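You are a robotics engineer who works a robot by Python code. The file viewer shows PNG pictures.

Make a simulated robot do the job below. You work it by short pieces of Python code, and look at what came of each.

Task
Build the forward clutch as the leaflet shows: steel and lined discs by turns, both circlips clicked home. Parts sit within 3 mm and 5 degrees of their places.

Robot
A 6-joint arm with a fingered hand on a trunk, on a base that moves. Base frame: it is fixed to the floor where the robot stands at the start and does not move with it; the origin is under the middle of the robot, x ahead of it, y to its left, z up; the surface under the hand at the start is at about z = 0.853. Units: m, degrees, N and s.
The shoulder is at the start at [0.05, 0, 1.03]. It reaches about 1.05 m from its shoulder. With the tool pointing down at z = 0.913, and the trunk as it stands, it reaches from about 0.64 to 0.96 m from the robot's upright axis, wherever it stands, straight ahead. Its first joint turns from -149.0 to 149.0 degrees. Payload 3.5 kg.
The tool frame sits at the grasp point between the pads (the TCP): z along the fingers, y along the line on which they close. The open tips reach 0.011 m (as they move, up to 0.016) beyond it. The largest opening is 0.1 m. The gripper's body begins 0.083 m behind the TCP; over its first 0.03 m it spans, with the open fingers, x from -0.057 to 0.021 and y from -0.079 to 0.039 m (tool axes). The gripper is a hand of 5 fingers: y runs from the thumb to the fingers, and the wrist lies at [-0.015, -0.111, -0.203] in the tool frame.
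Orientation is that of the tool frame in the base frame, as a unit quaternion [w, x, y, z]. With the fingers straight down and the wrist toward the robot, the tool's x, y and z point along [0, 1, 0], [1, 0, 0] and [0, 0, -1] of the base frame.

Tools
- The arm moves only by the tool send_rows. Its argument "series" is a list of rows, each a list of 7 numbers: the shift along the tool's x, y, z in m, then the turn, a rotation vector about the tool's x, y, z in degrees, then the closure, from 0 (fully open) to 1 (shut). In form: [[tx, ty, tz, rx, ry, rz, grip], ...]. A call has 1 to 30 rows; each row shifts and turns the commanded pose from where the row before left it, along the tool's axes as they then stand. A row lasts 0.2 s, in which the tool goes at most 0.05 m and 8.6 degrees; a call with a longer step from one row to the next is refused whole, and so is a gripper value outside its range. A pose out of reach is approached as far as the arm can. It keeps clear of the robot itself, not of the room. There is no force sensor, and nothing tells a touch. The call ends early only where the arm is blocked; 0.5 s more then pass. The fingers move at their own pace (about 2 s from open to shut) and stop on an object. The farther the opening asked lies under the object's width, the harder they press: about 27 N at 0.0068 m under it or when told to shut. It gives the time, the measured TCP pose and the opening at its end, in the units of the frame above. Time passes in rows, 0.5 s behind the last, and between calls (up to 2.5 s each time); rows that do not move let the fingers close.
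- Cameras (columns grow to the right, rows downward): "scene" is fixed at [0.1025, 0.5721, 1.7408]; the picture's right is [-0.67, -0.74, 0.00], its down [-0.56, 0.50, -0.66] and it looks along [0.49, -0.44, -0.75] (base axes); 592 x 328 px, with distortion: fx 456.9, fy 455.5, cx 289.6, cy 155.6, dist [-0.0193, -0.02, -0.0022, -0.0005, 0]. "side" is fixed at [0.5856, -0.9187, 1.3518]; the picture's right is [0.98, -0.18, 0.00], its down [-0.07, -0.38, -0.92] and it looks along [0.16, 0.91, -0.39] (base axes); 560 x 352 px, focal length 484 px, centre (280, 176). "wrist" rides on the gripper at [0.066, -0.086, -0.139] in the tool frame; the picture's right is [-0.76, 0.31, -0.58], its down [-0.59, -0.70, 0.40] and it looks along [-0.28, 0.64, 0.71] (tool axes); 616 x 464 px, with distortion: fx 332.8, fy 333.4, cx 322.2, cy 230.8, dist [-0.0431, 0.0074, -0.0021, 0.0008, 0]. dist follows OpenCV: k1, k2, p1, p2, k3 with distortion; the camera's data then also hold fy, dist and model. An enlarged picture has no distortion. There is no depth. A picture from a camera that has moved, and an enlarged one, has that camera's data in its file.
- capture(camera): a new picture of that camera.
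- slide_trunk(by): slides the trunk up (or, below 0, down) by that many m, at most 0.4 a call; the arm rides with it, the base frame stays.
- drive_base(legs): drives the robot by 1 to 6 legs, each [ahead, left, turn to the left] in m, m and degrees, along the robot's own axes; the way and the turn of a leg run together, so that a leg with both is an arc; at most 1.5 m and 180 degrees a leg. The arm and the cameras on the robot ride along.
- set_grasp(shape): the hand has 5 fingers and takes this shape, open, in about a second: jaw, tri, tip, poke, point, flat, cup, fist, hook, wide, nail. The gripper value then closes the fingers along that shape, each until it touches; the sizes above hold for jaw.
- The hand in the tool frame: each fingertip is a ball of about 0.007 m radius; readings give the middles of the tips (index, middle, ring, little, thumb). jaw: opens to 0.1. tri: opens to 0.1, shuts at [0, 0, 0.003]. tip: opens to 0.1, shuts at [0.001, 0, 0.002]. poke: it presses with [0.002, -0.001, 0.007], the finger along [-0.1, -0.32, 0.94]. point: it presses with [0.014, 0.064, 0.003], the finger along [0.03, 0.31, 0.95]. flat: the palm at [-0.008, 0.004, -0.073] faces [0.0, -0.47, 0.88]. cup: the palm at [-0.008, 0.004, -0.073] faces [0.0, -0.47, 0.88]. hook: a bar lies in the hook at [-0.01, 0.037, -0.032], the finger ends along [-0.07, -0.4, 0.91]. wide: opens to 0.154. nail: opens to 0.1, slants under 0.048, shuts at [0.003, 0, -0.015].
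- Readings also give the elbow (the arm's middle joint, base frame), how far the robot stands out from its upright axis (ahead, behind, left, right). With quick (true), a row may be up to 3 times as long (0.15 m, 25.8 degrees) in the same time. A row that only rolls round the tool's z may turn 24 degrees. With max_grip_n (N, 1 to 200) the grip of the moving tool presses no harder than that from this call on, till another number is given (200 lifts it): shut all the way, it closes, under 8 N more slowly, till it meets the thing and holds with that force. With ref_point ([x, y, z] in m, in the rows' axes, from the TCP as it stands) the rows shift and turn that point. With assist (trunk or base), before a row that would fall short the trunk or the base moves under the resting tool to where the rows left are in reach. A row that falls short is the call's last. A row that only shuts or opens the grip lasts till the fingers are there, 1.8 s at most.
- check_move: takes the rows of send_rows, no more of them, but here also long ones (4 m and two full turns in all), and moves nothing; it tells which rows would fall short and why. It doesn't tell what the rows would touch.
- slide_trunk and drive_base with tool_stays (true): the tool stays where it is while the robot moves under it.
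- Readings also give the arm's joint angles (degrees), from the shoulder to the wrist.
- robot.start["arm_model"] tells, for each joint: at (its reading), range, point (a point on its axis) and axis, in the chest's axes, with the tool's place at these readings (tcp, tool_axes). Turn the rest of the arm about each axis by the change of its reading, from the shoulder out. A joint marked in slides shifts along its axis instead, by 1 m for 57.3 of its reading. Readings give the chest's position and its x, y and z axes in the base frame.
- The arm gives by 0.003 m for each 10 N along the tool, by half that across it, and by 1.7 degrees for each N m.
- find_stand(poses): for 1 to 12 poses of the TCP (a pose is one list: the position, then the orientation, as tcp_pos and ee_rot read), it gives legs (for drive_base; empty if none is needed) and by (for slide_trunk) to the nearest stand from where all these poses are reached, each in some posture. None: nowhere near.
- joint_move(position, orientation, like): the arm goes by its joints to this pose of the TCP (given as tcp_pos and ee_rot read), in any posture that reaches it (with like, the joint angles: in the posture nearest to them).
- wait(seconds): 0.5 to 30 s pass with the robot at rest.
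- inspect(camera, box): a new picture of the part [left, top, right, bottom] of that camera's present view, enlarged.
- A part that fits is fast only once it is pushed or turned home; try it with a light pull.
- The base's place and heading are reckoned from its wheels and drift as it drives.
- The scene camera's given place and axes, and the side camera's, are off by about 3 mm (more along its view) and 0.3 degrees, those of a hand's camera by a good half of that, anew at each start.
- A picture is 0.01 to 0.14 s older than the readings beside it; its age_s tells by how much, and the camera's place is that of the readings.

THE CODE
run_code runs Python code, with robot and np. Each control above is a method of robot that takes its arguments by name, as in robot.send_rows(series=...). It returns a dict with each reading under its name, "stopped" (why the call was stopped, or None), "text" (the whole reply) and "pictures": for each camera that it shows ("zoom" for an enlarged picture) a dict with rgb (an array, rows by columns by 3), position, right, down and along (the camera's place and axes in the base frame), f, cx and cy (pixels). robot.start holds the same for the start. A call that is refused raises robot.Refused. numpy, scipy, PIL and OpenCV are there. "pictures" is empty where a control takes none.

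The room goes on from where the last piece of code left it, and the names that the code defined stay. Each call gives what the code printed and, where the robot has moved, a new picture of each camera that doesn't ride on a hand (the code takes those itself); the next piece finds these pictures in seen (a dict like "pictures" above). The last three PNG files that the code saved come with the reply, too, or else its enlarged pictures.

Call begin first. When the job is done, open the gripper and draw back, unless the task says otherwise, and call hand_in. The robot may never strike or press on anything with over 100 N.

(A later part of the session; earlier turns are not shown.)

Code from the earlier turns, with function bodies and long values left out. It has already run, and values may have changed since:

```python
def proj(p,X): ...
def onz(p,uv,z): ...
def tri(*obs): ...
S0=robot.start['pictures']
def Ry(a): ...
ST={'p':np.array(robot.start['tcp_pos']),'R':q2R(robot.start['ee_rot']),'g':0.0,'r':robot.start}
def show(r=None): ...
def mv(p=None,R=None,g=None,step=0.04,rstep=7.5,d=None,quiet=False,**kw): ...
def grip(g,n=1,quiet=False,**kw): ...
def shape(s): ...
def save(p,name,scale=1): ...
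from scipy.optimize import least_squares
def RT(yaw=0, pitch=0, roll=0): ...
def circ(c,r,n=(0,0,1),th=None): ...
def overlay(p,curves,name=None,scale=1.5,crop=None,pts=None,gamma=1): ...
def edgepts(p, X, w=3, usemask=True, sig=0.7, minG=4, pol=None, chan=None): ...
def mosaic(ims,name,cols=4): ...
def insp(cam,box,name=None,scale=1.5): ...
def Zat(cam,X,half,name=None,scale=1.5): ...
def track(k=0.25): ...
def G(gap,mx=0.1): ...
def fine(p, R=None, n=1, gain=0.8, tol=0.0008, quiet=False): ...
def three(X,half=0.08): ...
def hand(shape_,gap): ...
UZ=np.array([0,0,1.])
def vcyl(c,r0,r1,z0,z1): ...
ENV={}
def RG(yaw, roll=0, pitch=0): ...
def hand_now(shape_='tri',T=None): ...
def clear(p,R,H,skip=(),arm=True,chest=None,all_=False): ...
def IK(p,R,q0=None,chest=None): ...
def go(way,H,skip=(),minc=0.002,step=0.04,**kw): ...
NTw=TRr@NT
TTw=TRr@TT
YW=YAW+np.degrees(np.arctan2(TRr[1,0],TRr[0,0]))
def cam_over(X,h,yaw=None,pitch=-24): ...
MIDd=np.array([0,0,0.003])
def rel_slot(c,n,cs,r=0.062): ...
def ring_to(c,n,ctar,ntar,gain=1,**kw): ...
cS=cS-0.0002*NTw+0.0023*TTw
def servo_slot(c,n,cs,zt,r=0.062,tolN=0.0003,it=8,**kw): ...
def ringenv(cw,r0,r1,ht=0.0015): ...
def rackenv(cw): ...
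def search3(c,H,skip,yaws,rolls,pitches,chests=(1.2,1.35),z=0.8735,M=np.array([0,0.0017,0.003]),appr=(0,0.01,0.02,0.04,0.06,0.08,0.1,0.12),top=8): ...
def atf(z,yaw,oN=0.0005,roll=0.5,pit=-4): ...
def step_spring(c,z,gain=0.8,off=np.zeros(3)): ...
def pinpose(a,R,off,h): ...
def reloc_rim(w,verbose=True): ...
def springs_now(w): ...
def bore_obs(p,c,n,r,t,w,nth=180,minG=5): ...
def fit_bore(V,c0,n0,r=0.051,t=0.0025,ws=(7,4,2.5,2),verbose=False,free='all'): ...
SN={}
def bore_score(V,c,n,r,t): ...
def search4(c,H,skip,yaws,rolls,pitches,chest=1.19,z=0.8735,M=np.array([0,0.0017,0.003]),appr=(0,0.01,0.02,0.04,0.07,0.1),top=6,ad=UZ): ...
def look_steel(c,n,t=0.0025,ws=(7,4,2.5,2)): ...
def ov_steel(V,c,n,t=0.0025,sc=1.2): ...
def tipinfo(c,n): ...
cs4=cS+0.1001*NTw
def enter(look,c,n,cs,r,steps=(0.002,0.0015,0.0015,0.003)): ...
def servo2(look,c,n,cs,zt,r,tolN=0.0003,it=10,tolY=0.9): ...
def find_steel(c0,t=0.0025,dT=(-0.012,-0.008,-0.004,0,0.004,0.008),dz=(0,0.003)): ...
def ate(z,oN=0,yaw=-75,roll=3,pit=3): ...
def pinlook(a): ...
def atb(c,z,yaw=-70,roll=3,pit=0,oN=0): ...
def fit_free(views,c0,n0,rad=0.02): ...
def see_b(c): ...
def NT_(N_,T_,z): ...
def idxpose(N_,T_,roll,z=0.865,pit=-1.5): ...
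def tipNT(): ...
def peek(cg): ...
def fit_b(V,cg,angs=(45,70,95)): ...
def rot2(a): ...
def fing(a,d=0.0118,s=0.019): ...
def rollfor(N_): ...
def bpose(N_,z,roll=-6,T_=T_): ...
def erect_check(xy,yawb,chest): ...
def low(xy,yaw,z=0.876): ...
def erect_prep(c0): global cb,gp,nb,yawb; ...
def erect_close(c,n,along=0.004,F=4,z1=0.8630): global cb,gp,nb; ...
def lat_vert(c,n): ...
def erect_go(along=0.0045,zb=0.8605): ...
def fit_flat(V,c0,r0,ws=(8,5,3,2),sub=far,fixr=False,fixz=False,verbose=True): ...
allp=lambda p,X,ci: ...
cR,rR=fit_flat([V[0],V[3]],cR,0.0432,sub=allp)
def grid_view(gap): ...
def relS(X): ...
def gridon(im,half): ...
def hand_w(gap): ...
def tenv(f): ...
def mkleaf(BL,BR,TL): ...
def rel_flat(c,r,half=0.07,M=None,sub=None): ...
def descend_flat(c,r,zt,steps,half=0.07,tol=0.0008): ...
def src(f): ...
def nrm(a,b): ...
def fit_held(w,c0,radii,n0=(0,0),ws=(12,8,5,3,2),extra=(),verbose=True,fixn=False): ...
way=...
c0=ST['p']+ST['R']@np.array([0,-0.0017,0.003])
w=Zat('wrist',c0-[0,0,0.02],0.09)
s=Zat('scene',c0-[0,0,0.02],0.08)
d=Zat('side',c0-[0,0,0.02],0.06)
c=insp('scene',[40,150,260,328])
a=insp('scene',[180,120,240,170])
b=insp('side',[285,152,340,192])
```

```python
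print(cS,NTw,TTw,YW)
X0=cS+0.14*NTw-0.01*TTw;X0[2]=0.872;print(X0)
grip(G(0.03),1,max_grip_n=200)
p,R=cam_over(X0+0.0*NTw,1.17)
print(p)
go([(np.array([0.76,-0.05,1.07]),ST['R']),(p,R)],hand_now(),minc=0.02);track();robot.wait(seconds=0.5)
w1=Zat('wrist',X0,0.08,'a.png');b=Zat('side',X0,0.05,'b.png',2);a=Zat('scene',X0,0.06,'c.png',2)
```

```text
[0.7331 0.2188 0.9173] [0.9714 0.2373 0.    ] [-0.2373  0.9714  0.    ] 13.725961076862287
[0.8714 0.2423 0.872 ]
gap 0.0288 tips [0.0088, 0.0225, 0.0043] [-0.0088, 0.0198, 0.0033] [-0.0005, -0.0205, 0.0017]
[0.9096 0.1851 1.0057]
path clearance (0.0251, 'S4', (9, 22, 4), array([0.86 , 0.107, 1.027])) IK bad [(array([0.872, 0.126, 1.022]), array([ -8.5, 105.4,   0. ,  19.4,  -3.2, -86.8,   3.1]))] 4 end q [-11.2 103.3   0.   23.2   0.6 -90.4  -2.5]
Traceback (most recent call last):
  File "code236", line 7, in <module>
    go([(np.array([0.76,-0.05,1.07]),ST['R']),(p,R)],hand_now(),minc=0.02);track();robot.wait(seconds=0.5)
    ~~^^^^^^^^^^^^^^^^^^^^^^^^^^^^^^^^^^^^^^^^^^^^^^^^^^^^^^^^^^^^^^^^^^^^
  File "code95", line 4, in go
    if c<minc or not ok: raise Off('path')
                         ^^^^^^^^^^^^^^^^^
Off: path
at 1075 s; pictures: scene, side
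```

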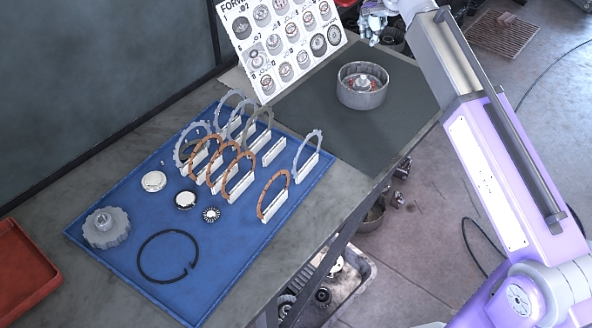

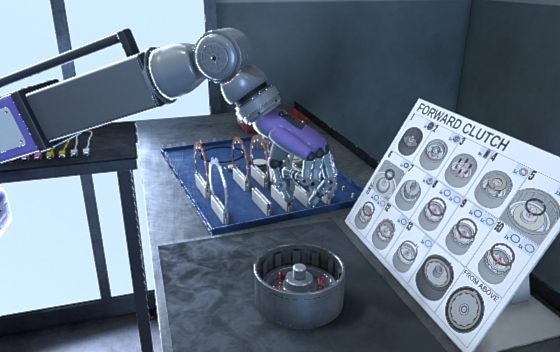

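```python
R=RT(YW,0);p=np.array([0.90,0.20,1.02])
go([(np.array([0.76,-0.05,1.07]),ST['R']),(np.array([0.88,0.17,1.04]),R),(p,R)],hand_now(),minc=0.02);track();robot.wait(seconds=0.5)
w1=Zat('wrist',X0,0.08,'a.png');b=Zat('side',X0,0.05,'b.png',2);a=Zat('scene',X0,0.06,'c.png',2)
```

```text
path clearance (0.0476, 'S2', (-1, -20, 2), array([0.9 , 0.2 , 1.02])) IK bad [] 0 end q [-12.1 104.    0.   17.6   1.1 -67.1  -1.7]
at 1081 s; pictures: scene, side, a.png, b.png, c.png
```

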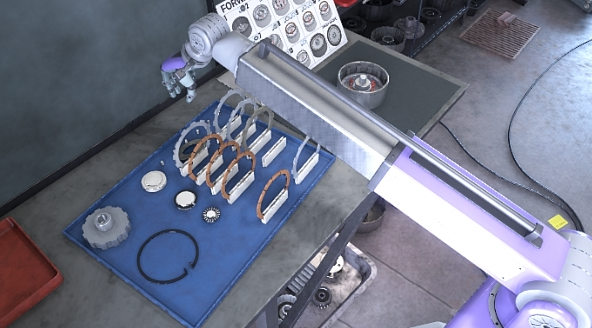

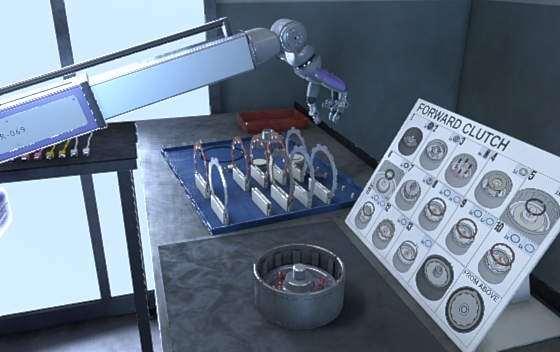

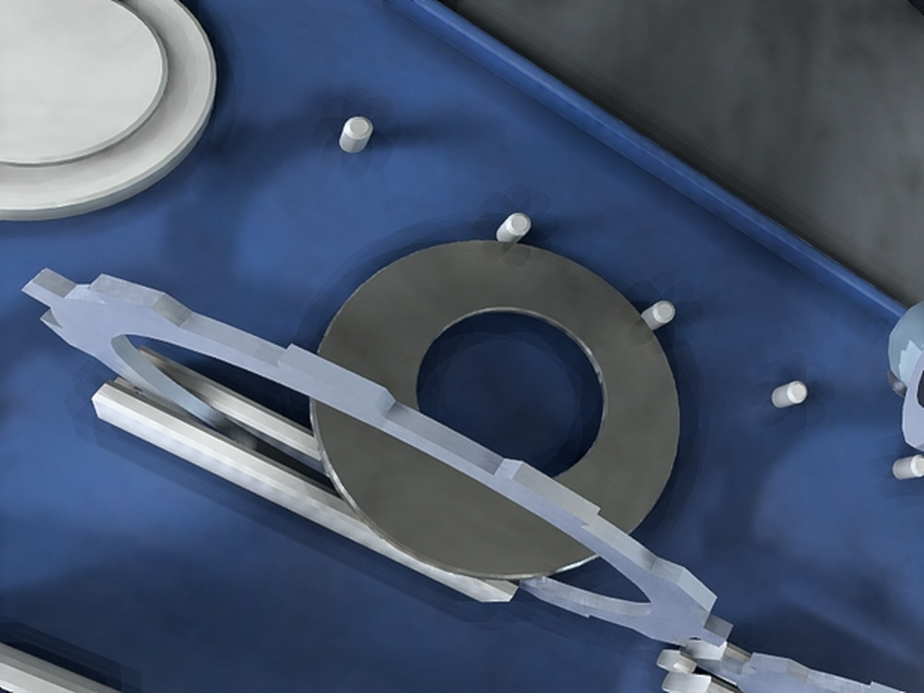

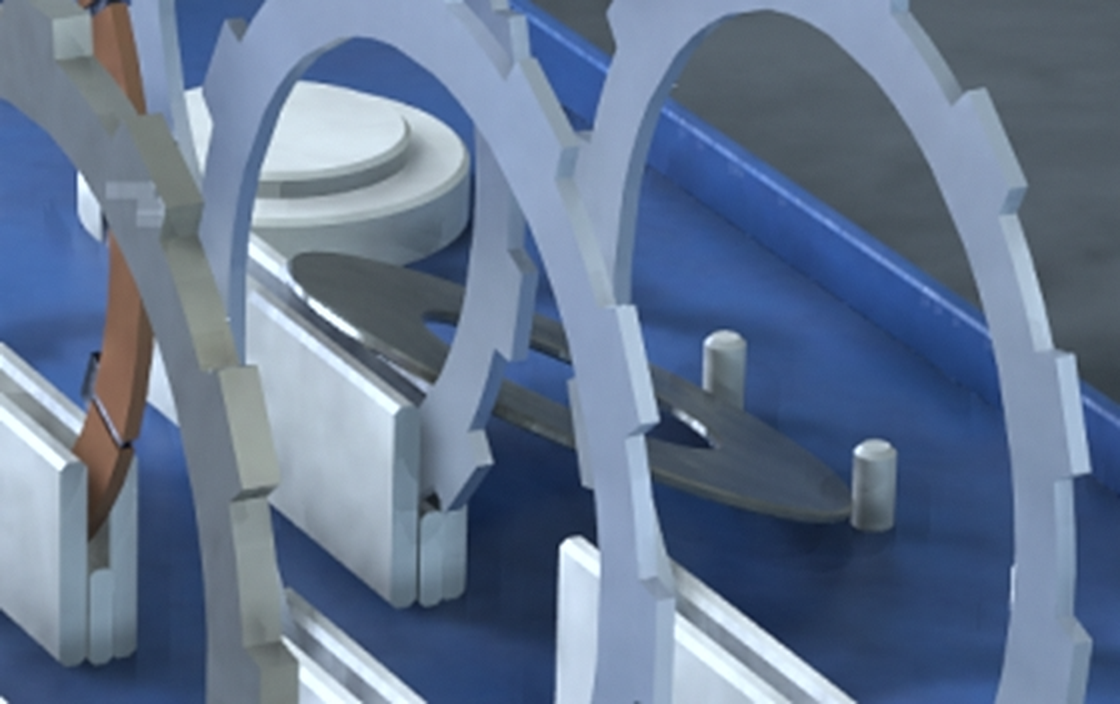

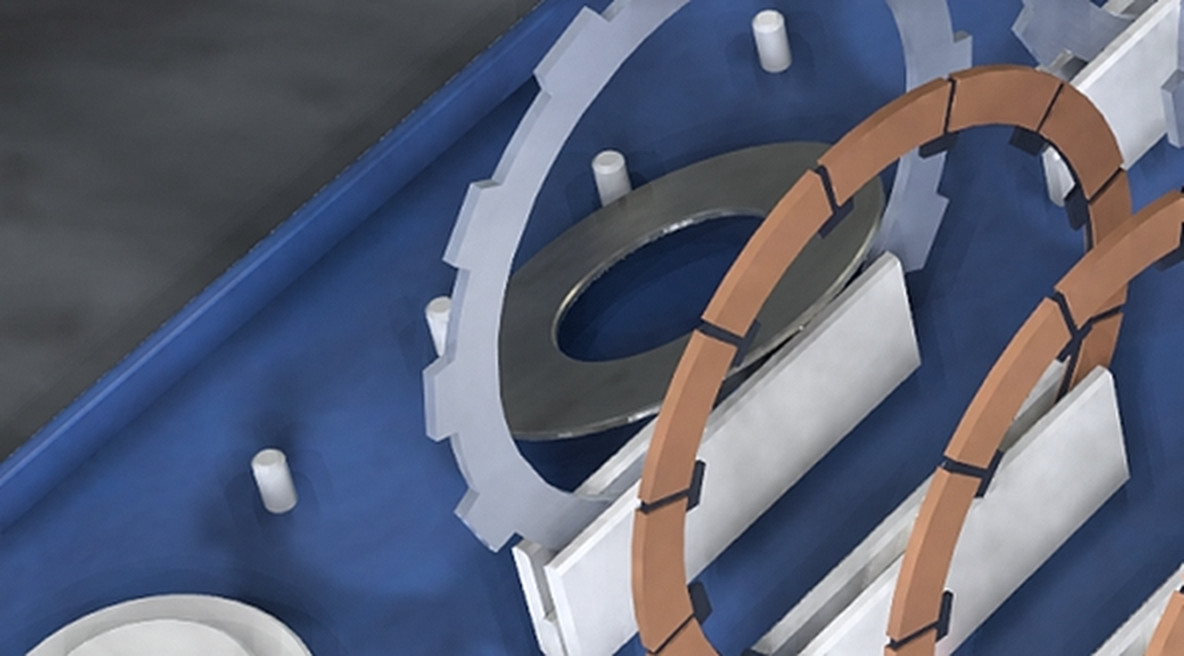

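```python
# wrist clicks (a.png scale 1.5), scene clicks (c.png scale 2)
Xc,err=tri((w1,np.array([510,395])/1.5),(a,np.array([680,288])/2));print(Xc,err)
n0=(np.tan(np.radians(22))*NTw)[:2]
def mod(x): return [circ(x[:3],0.0435,nrm(*x[3:5])),circ(x[:3],0.0227,nrm(*x[3:5]))]
outer_w=np.array([[330,352],[400,265],[480,241],[560,256],[640,310],[678,420],[650,515],[560,568],[470,572],[380,535],[322,460]])/1.5
inner_w=np.array([[418,380],[445,325],[500,308],[560,325],[602,385],[590,450]])/1.5
outer_s=np.array([[510,285],[600,210],[700,163],[800,142],[560,436],[640,415],[884,200]])/2
inner_s=np.array([[552,325],[600,255],[690,213],[740,207],[600,361],[660,345]])/2
outer_d=np.array([[290,268],[320,252],[400,266],[780,450],[850,500]])/2
def dist2(p,uv,X):
    U=proj(p,X);return np.sqrt(((uv[:,None]-U[None])**2).sum(2)).min(1)
def f(x):
    th=np.linspace(0,2*np.pi,1440);n=nrm(*x[3:5]);O=circ(x[:3],0.0435,n,th);I=circ(x[:3],0.0227,n,th)
    return np.r_[dist2(w1,outer_w,O),dist2(w1,inner_w,I),dist2(a,outer_s,O),dist2(a,inner_s,I),dist2(b,outer_d,O)]
s=least_squares(f,np.r_[Xc,n0],loss='soft_l1',x_scale=[1e-3]*3+[0.02]*2,diff_step=1e-4);print(s.x,np.abs(s.fun).mean())
cF=s.x[:3];nF=nrm(*s.x[3:5]);print('N,T',(cF-cS)@NTw,(cF-cS)@TTw,'tilt',np.degrees(np.arccos(nF[2])),'dir',np.degrees(np.arctan2(nF[1],nF[0])))
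O=circ(cF,0.0435,nF);print('z range',O[:,2].min(),O[:,2].max(),'N range',((O-cS)@NTw).min(),((O-cS)@NTw).max())
for p_,nm,sc in ((w1,'a.png',1.5),(b,'b.png',2),(a,'c.png',2)): overlay(p_,[circ(cF,0.0435,nF),circ(cF,0.0227,nF)],nm,scale=sc)
print(list(ENV.keys()))
```

```text
[0.8654 0.2263 0.8757] [0.0008, 0.0008]
[0.8678 0.2264 0.8748 0.4527 0.128 ] 1.7029538378907023
N,T 0.13271427382321108 -0.0245692365028679 tilt 25.19356727085149 dir 15.791272477407302
z range 0.8562689567906865 0.8933005772385074 N range 0.09334659407752728 0.17208195356889483
['L1', 'rackL1', 'L2', 'rackL2', 'L3', 'rackL3', 'L4', 'rackL4', 'S1', 'rackS1', 'S2', 'rackS2', 'S3', 'rackS3', 'S4', 'rackS4', 'E', 'rackE', 'rackC', 'rimR', 'rimF', 'rimB', 'table', 'leaflet', 'wall', 'ribs', 'post', 'post2', 'pisring', 'collar', 'pisfloor', 'hub', 'hubboss', 'ret', 'clip', 'brg', 'Cflat', 'earsflat', 'p67', 'p247', 'p307', 'p127', 'p187', 'chockS2', 'chockE', 'p7', 'peg']
at 1081 s; pictures: a.png, b.png, c.png
```

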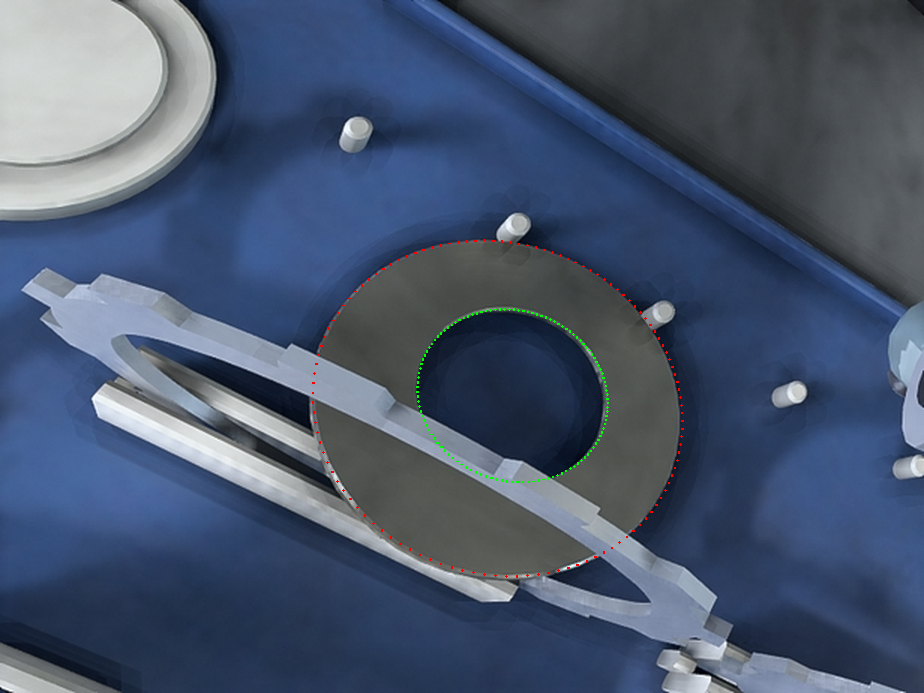

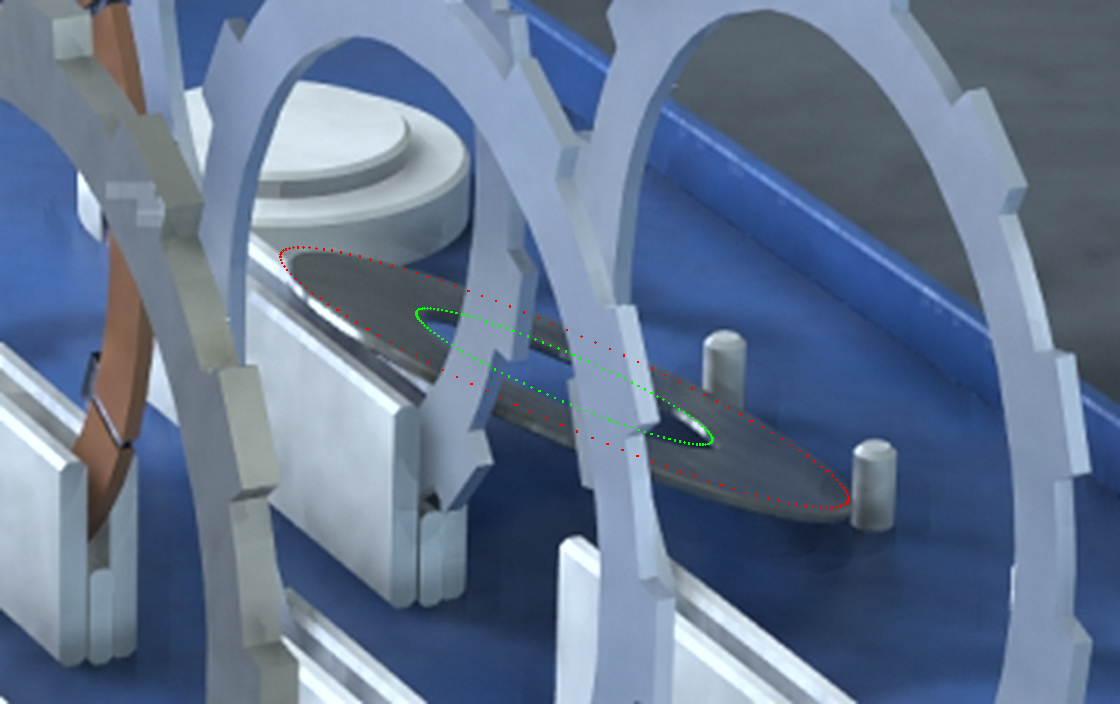

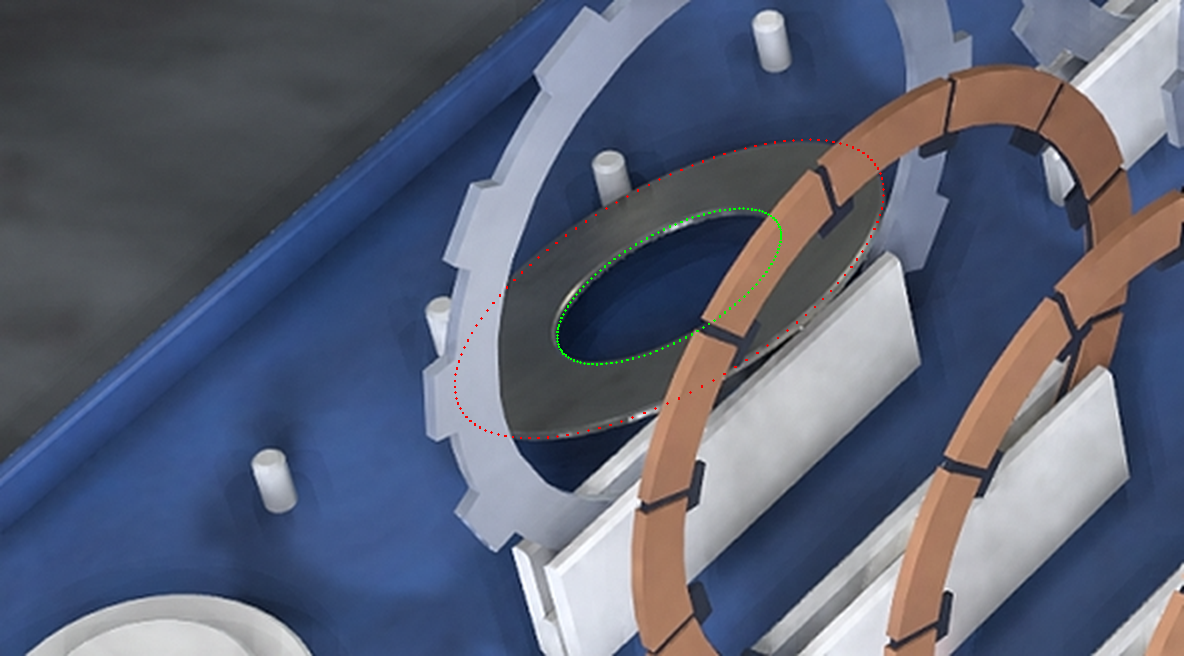

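```python
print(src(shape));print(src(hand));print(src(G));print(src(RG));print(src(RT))
Rv=RT(-12,0)
go([(np.array([0.85,0.15,1.07]),ST['R']),(np.array([0.72,-0.2,1.10]),Rv),(np.array([0.63,-0.50,1.13]),Rv)],hand_now(),minc=0.02);track()
shape('nail');ims=[]
for gp in (0.06,0.045,0.03,0.02,0.008,0.0):
    grip(G(gp),1,max_grip_n=200);robot.wait(seconds=0.5)
    z=Zat('side',ST['mp']+[0,0,0.02],0.042);ims.append(z['rgb'])
mosaic(ims,'m.png',cols=3)
```

```text
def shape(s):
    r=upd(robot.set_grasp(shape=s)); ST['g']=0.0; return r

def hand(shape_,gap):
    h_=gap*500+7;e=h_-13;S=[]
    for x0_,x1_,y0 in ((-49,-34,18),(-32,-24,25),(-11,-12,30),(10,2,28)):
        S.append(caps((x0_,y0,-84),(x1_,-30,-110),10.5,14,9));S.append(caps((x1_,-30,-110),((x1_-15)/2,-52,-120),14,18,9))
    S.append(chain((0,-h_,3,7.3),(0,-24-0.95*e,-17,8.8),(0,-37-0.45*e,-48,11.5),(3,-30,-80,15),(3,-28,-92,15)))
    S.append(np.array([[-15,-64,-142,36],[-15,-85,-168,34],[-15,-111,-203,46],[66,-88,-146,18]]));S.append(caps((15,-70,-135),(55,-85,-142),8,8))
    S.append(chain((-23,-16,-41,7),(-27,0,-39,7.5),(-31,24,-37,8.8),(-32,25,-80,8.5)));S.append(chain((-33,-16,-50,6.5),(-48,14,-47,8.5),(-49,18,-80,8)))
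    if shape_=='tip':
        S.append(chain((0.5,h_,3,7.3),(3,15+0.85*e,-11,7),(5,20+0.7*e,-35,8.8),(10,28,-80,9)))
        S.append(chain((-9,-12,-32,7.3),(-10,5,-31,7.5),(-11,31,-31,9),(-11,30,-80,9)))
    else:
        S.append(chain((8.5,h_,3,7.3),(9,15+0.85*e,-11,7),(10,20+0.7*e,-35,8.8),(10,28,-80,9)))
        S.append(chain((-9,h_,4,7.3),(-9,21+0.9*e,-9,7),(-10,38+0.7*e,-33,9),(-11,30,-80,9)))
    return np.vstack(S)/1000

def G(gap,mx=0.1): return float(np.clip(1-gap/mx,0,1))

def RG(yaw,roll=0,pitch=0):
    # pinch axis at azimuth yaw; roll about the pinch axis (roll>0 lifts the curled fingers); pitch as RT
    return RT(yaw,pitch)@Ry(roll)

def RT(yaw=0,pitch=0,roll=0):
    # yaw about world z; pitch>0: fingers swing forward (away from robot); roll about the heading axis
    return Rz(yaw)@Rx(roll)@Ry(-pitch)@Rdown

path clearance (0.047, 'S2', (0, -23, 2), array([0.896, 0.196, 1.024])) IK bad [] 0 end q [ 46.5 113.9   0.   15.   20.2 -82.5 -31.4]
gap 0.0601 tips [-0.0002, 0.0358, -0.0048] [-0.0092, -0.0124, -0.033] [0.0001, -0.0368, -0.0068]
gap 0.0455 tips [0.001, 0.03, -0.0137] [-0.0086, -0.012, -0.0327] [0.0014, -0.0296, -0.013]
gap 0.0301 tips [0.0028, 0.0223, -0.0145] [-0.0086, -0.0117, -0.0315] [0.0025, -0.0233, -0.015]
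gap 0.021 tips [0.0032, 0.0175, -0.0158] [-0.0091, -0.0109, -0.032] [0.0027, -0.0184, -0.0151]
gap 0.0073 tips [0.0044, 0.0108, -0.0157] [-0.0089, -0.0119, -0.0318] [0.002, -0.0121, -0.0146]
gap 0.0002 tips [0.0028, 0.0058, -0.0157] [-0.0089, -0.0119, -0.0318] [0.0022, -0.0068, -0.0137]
at 1100 s; pictures: scene, side, m.png
```

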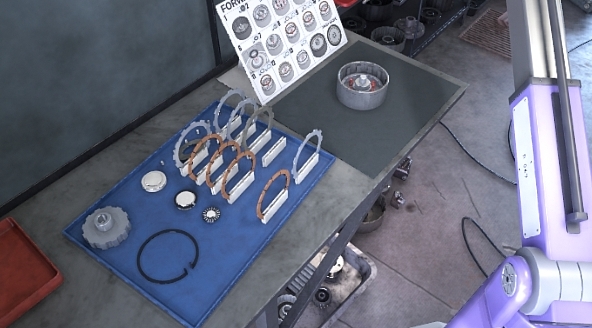

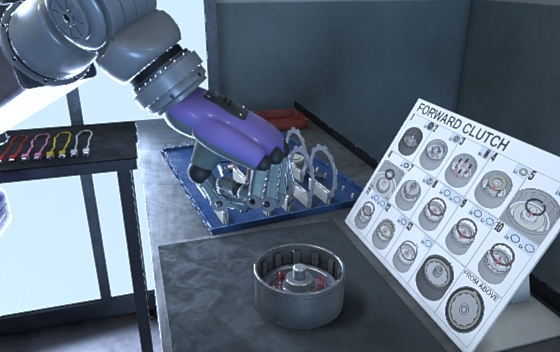

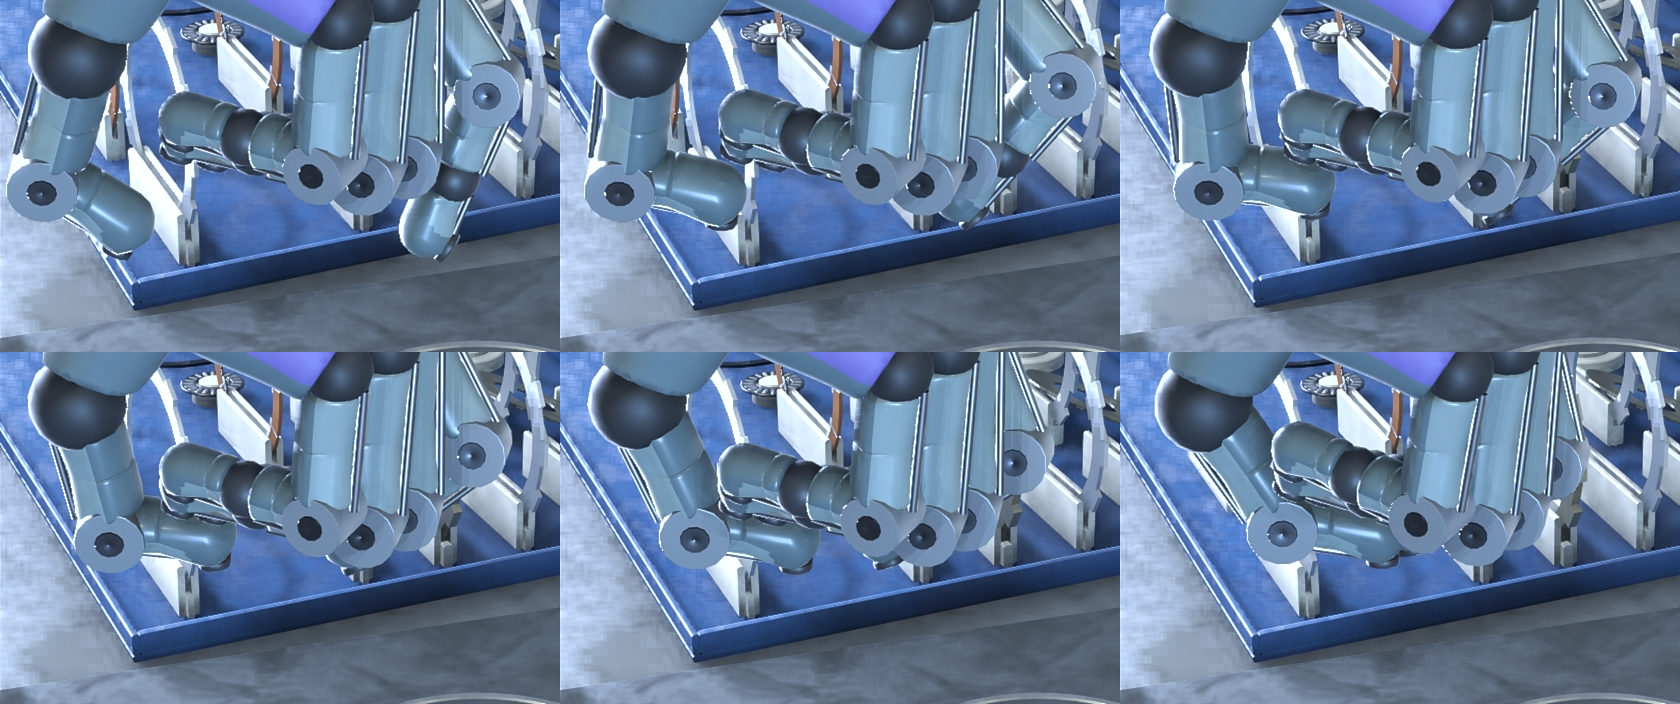

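```python
ims=[]
for gp in (0.045,0.03,0.02,0.008):
    grip(G(gp),1,max_grip_n=200);robot.wait(seconds=0.5)
    z=Zat('wrist',ST['mp']+[0,0,0.015],0.04);ims.append(z['rgb'])
mosaic(ims,'m.png',cols=2)
# tilt so that the side camera looks along the tool's x from slightly below
d_=ST['mp']-S0['side']['position'];print(d_/np.linalg.norm(d_))
mv(R=RT(-7,0,0)@Ry(35),quiet=True);show();ims=[]
for gp in (0.045,0.03,0.02,0.008):
    grip(G(gp),1,max_grip_n=200);robot.wait(seconds=0.5)
    z=Zat('side',ST['mp']+ST['mR']@[0,0,-0.02],0.032);ims.append(z['rgb'])
mosaic(ims,'m2.png',cols=2)
```

```text
gap 0.0449 tips [0.0017, 0.0295, -0.0146] [-0.0081, -0.0116, -0.0336] [0.0001, -0.0294, -0.0127]
gap 0.029 tips [0.0017, 0.0225, -0.0129] [-0.0079, -0.0126, -0.0333] [0.0016, -0.0219, -0.0143]
gap 0.0204 tips [0.0029, 0.0174, -0.0142] [-0.0091, -0.0105, -0.0324] [0.002, -0.0181, -0.0154]
gap 0.0077 tips [0.0042, 0.0108, -0.0149] [-0.0083, -0.0116, -0.0319] [0.003, -0.0123, -0.0157]
[ 0.0909  0.8773 -0.4713]
t 1108.0 tcp [ 0.6276 -0.5004  1.1296] err mm [-2.3  0.2  0.1] rot err [ 0.  -0.2  0.3] gap 0.0086 J [53.7, 108.6, 0.0, 18.6, 49.7, -97.7, -22.9] stopped None
gap 0.0441 tips [0.0006, 0.029, -0.0144] [-0.0083, -0.0116, -0.0319] [0.0022, -0.0299, -0.0122]
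gap 0.0298 tips [0.0016, 0.0223, -0.0142] [-0.0083, -0.0116, -0.0319] [0.0021, -0.0228, -0.0151]
gap 0.0207 tips [0.0035, 0.0173, -0.0143] [-0.0078, -0.0123, -0.0333] [0.0042, -0.0179, -0.0162]
gap 0.0066 tips [0.0036, 0.0103, -0.0152] [-0.0094, -0.0127, -0.0316] [0.0025, -0.0127, -0.0152]
at 1115 s; pictures: scene, side, m.png, m2.png
```

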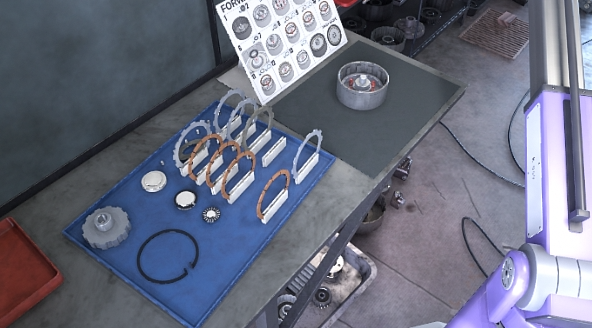

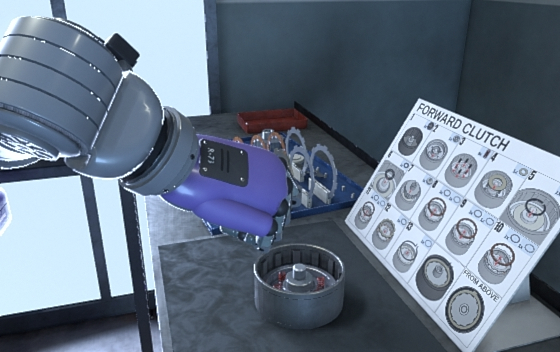

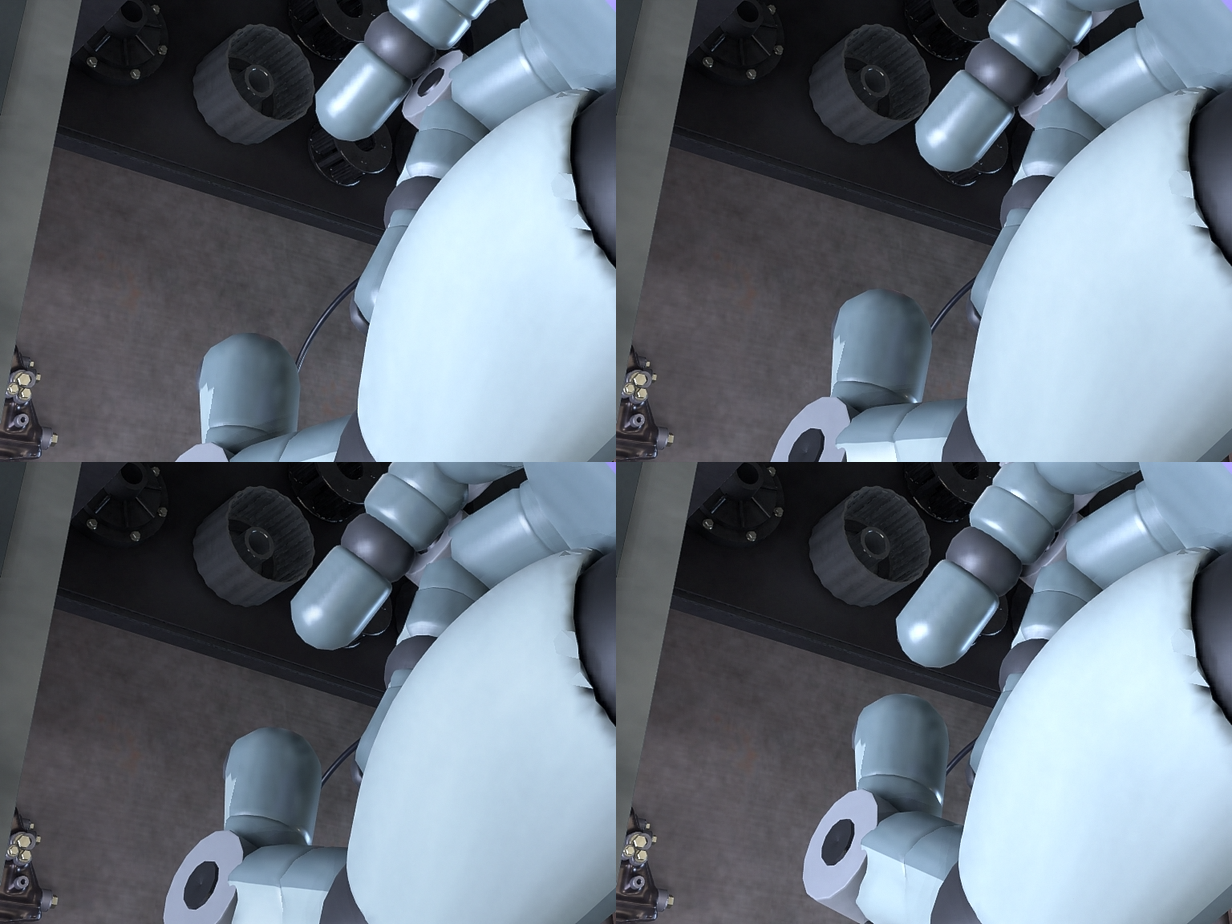

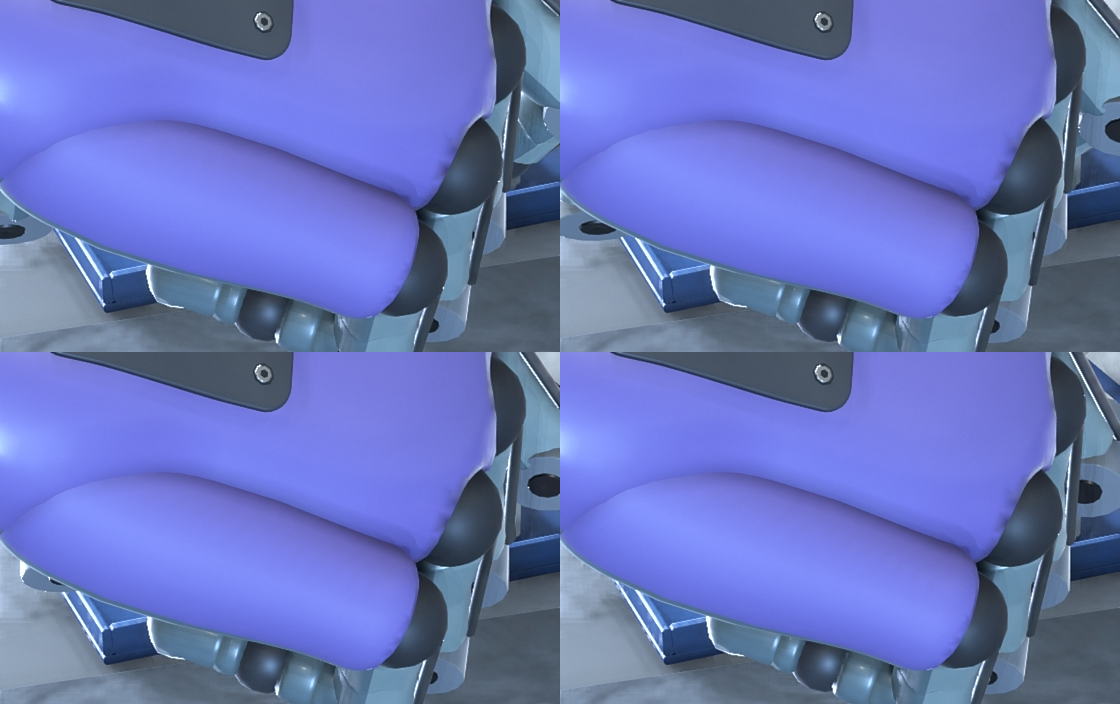

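```python
mv(R=RT(-7,0,0)@Ry(-48),quiet=True);show();ims=[]
for gp in (0.045,0.03,0.02,0.008):
    grip(G(gp),1,max_grip_n=200);robot.wait(seconds=0.5)
    z=Zat('side',ST['mp']+ST['mR']@[0,0,-0.02],0.028);ims.append(z['rgb'])
mosaic(ims,'m2.png',cols=2)
```

```text
t 1118.2 tcp [ 0.629  -0.4998  1.1294] err mm [-0.9  0.8 -0.1] rot err [-0.1 -0.1  0.2] gap 0.0071 J [35.5, 112.4, 0.0, 9.4, -16.2, -56.6, -43.7] stopped None
gap 0.0446 tips [0.0015, 0.0301, -0.0137] [-0.0094, -0.0112, -0.0319] [0.0011, -0.0301, -0.0135]
gap 0.0284 tips [0.0012, 0.0202, -0.0145] [-0.0087, -0.0117, -0.032] [0.0017, -0.024, -0.0148]
gap 0.0199 tips [0.0028, 0.0174, -0.0137] [-0.0092, -0.0121, -0.0321] [0.0029, -0.0171, -0.0148]
gap 0.0089 tips [0.0037, 0.0122, -0.0145] [-0.0092, -0.0121, -0.0321] [0.0017, -0.0117, -0.0154]
at 1125 s; pictures: scene, side, m2.png
```

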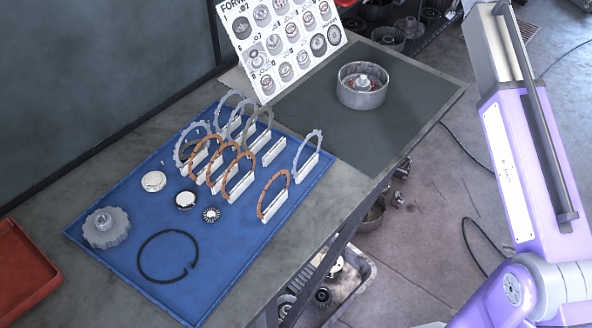

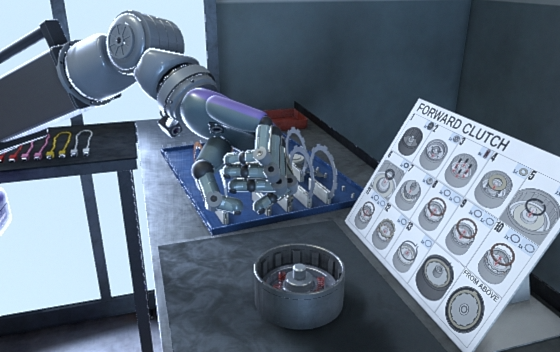

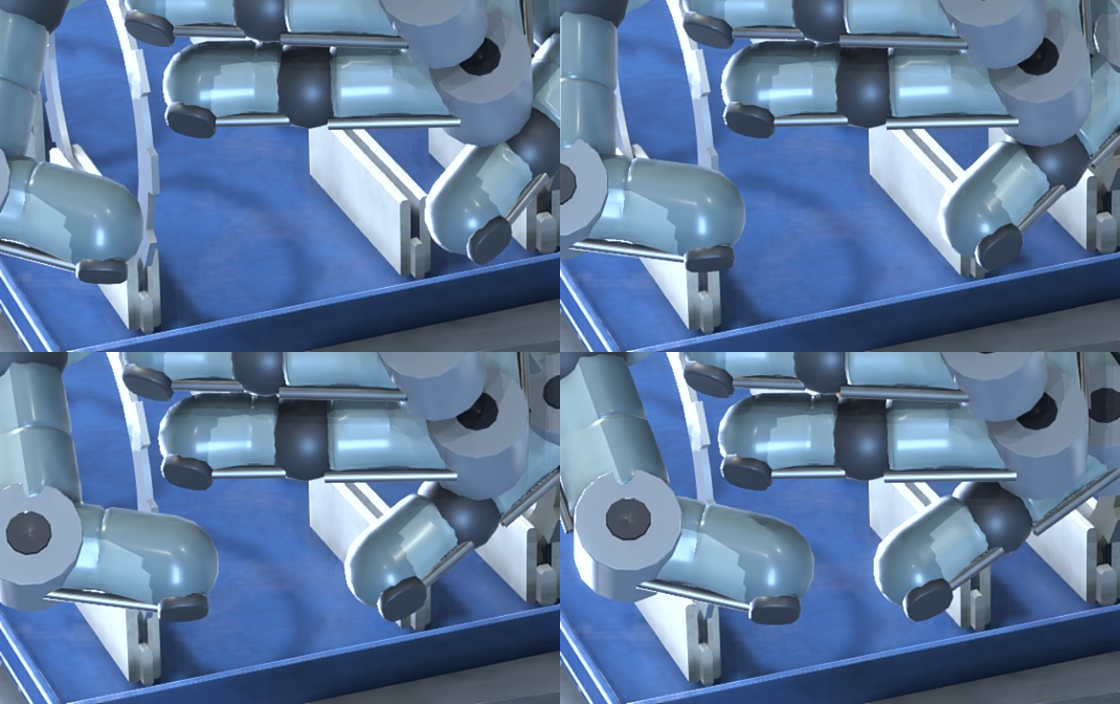

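```python
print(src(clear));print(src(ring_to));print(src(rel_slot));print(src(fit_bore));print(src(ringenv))
def NT2(N,T,z): return np.r_[(cS+N*NTw+T*TTw)[:2],z]
ENV.pop('ret',None);ENV['retped']=vcyl(cR[:2],0.032,0.855,0.8686) if False else ENV['brg']
ENV.pop('retped');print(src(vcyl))
for pit in (10,0,-10,-20):
    R=RG(YW,0,pit);out=[]
    for th,gp in ((25,0.03),(35,0.018),(50,0.012),(70,0.006),(90,0.004)):
        m=NT2(0.172-0.0755*np.cos(np.radians(th)),-0.0246,0.856+0.0755*np.sin(np.radians(th)));p=m-R@MIDd
        q,ok=IK(p,R,ST['r']['joint angles'])
        out.append((ok,q[3],clear(p,R,hand('tri',gp),skip=('S2','rackL4'))[:2]))
    print(pit,out)
```

```text
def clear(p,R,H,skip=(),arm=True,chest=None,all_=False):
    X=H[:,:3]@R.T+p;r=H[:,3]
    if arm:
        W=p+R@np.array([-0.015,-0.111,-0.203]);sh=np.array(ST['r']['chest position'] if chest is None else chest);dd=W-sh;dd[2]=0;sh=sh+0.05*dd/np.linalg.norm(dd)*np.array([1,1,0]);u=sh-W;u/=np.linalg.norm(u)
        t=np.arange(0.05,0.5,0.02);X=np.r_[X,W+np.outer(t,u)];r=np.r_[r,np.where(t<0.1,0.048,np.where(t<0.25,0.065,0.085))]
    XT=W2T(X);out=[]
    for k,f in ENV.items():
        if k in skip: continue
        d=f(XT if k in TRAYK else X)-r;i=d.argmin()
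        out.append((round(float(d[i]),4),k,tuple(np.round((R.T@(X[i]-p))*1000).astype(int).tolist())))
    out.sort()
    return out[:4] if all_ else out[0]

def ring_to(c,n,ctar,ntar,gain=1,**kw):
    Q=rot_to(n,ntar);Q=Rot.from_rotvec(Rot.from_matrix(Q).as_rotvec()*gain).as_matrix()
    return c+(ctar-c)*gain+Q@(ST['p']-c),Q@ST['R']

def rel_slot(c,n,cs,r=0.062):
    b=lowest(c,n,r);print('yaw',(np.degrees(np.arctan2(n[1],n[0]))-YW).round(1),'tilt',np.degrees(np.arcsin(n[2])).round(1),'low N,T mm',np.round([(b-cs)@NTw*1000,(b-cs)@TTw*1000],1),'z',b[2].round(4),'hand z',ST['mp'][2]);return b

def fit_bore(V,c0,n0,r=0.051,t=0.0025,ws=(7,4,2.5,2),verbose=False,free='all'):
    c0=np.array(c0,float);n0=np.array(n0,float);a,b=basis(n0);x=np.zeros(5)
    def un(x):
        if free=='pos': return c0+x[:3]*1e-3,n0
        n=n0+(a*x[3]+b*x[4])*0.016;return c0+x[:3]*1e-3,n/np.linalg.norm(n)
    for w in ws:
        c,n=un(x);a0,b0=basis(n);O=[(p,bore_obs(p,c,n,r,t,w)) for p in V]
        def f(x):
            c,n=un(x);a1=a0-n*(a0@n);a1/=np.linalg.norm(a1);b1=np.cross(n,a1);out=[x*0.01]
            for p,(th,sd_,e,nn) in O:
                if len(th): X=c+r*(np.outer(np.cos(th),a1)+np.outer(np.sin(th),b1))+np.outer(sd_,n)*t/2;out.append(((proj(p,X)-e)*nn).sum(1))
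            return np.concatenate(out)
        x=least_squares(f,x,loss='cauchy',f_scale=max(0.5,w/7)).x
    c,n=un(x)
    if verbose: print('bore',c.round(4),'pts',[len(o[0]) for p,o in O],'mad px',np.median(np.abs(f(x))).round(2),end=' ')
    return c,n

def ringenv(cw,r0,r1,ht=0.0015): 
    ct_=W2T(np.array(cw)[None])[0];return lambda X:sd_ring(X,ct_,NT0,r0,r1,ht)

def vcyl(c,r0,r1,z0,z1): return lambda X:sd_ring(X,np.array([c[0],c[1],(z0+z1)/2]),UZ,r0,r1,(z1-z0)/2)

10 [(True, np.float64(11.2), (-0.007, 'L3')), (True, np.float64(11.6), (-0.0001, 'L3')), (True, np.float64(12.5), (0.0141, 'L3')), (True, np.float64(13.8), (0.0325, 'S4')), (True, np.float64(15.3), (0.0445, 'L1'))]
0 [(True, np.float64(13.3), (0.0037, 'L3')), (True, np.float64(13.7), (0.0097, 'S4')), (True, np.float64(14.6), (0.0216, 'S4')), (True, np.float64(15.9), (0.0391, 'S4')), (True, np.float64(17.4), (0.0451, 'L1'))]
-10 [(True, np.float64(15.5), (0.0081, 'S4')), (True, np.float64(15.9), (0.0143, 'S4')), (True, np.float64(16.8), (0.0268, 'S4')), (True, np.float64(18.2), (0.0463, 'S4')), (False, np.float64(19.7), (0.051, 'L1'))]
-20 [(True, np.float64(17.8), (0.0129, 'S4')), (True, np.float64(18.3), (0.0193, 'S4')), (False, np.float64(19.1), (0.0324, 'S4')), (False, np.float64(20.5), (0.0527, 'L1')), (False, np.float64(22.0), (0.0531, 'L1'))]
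at 1125 s; pictures: none, as the robot has not moved
```

```python
Rd=RG(YW,0,0)
mv(R=RT(-7,0),quiet=True);shape('tri');grip(G(0.022),2,quiet=True,max_grip_n=200);Hd=hand_now()
go([(np.array([0.72,-0.2,1.10]),Rd)],Hd);track();robot.wait(seconds=0.5)
c,n,V=find_steel(SN['S2'][0]);rel_slot(c,n,cs4,0.0665);SN['S2']=(c,n)
for k in ('S4','S3','S1'):
    c_,n_,_=look_steel(SN[k][0],SN[k][1]);print(k,relS(c_),relS(SN[k][0]));
mosaic(ov_steel(V,c,n,sc=1.4),'a.png',2)
up=UZ-n*n[2];gp_=c+0.0568*up;pg=gp_-Rd@MIDd
go([(np.array([0.80,0.15,1.07]),Rd),(pg+[0,0,0.035],Rd)],Hd,skip=('S2',));track()
mv(pg,Rd,step=0.008,quiet=True);fine(pg,Rd,n=2,gain=0.6)
tipinfo(c,n)
V=three(gp_,0.04);mosaic(ov_steel(V,c,n,sc=1),'b.png',2)
```

```text
path clearance (0.1691, 'wall', (-9, 17, 4), array([ 0.72, -0.2 ,  1.1 ])) IK bad [] 0 end q [ 23.  113.9   0.   11.1  21.2 -83.2 -33.4]
score 162 yaw -0.5 tilt 0.5 low N,T mm [  0.5 -10.4] z 0.8559 hand z 1.0992
S4 [  99.7 -142.4  925.1] [ 100. -142.  922.]
S3 [  50.1 -143.3  922. ] [  50. -142.  922.]
S1 [-149.7 -141.   921.7] [-149.8 -142.   922. ]
path clearance (0.0383, 'L3', (0, -19, 4), array([0.832, 0.232, 1.017])) IK bad [] 0 end q [-15.8 105.    0.   14.3  -1.4 -68.1   2.2]
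fine err mm [-0.7 -0.4  0.4] rot [ 0.01  0.14 -0.29]
tips off plane [ 17.1  16.2 -20. ] radius [55.8 55.8 56. ]
at 1139 s; pictures: scene, side, a.png, b.png
```

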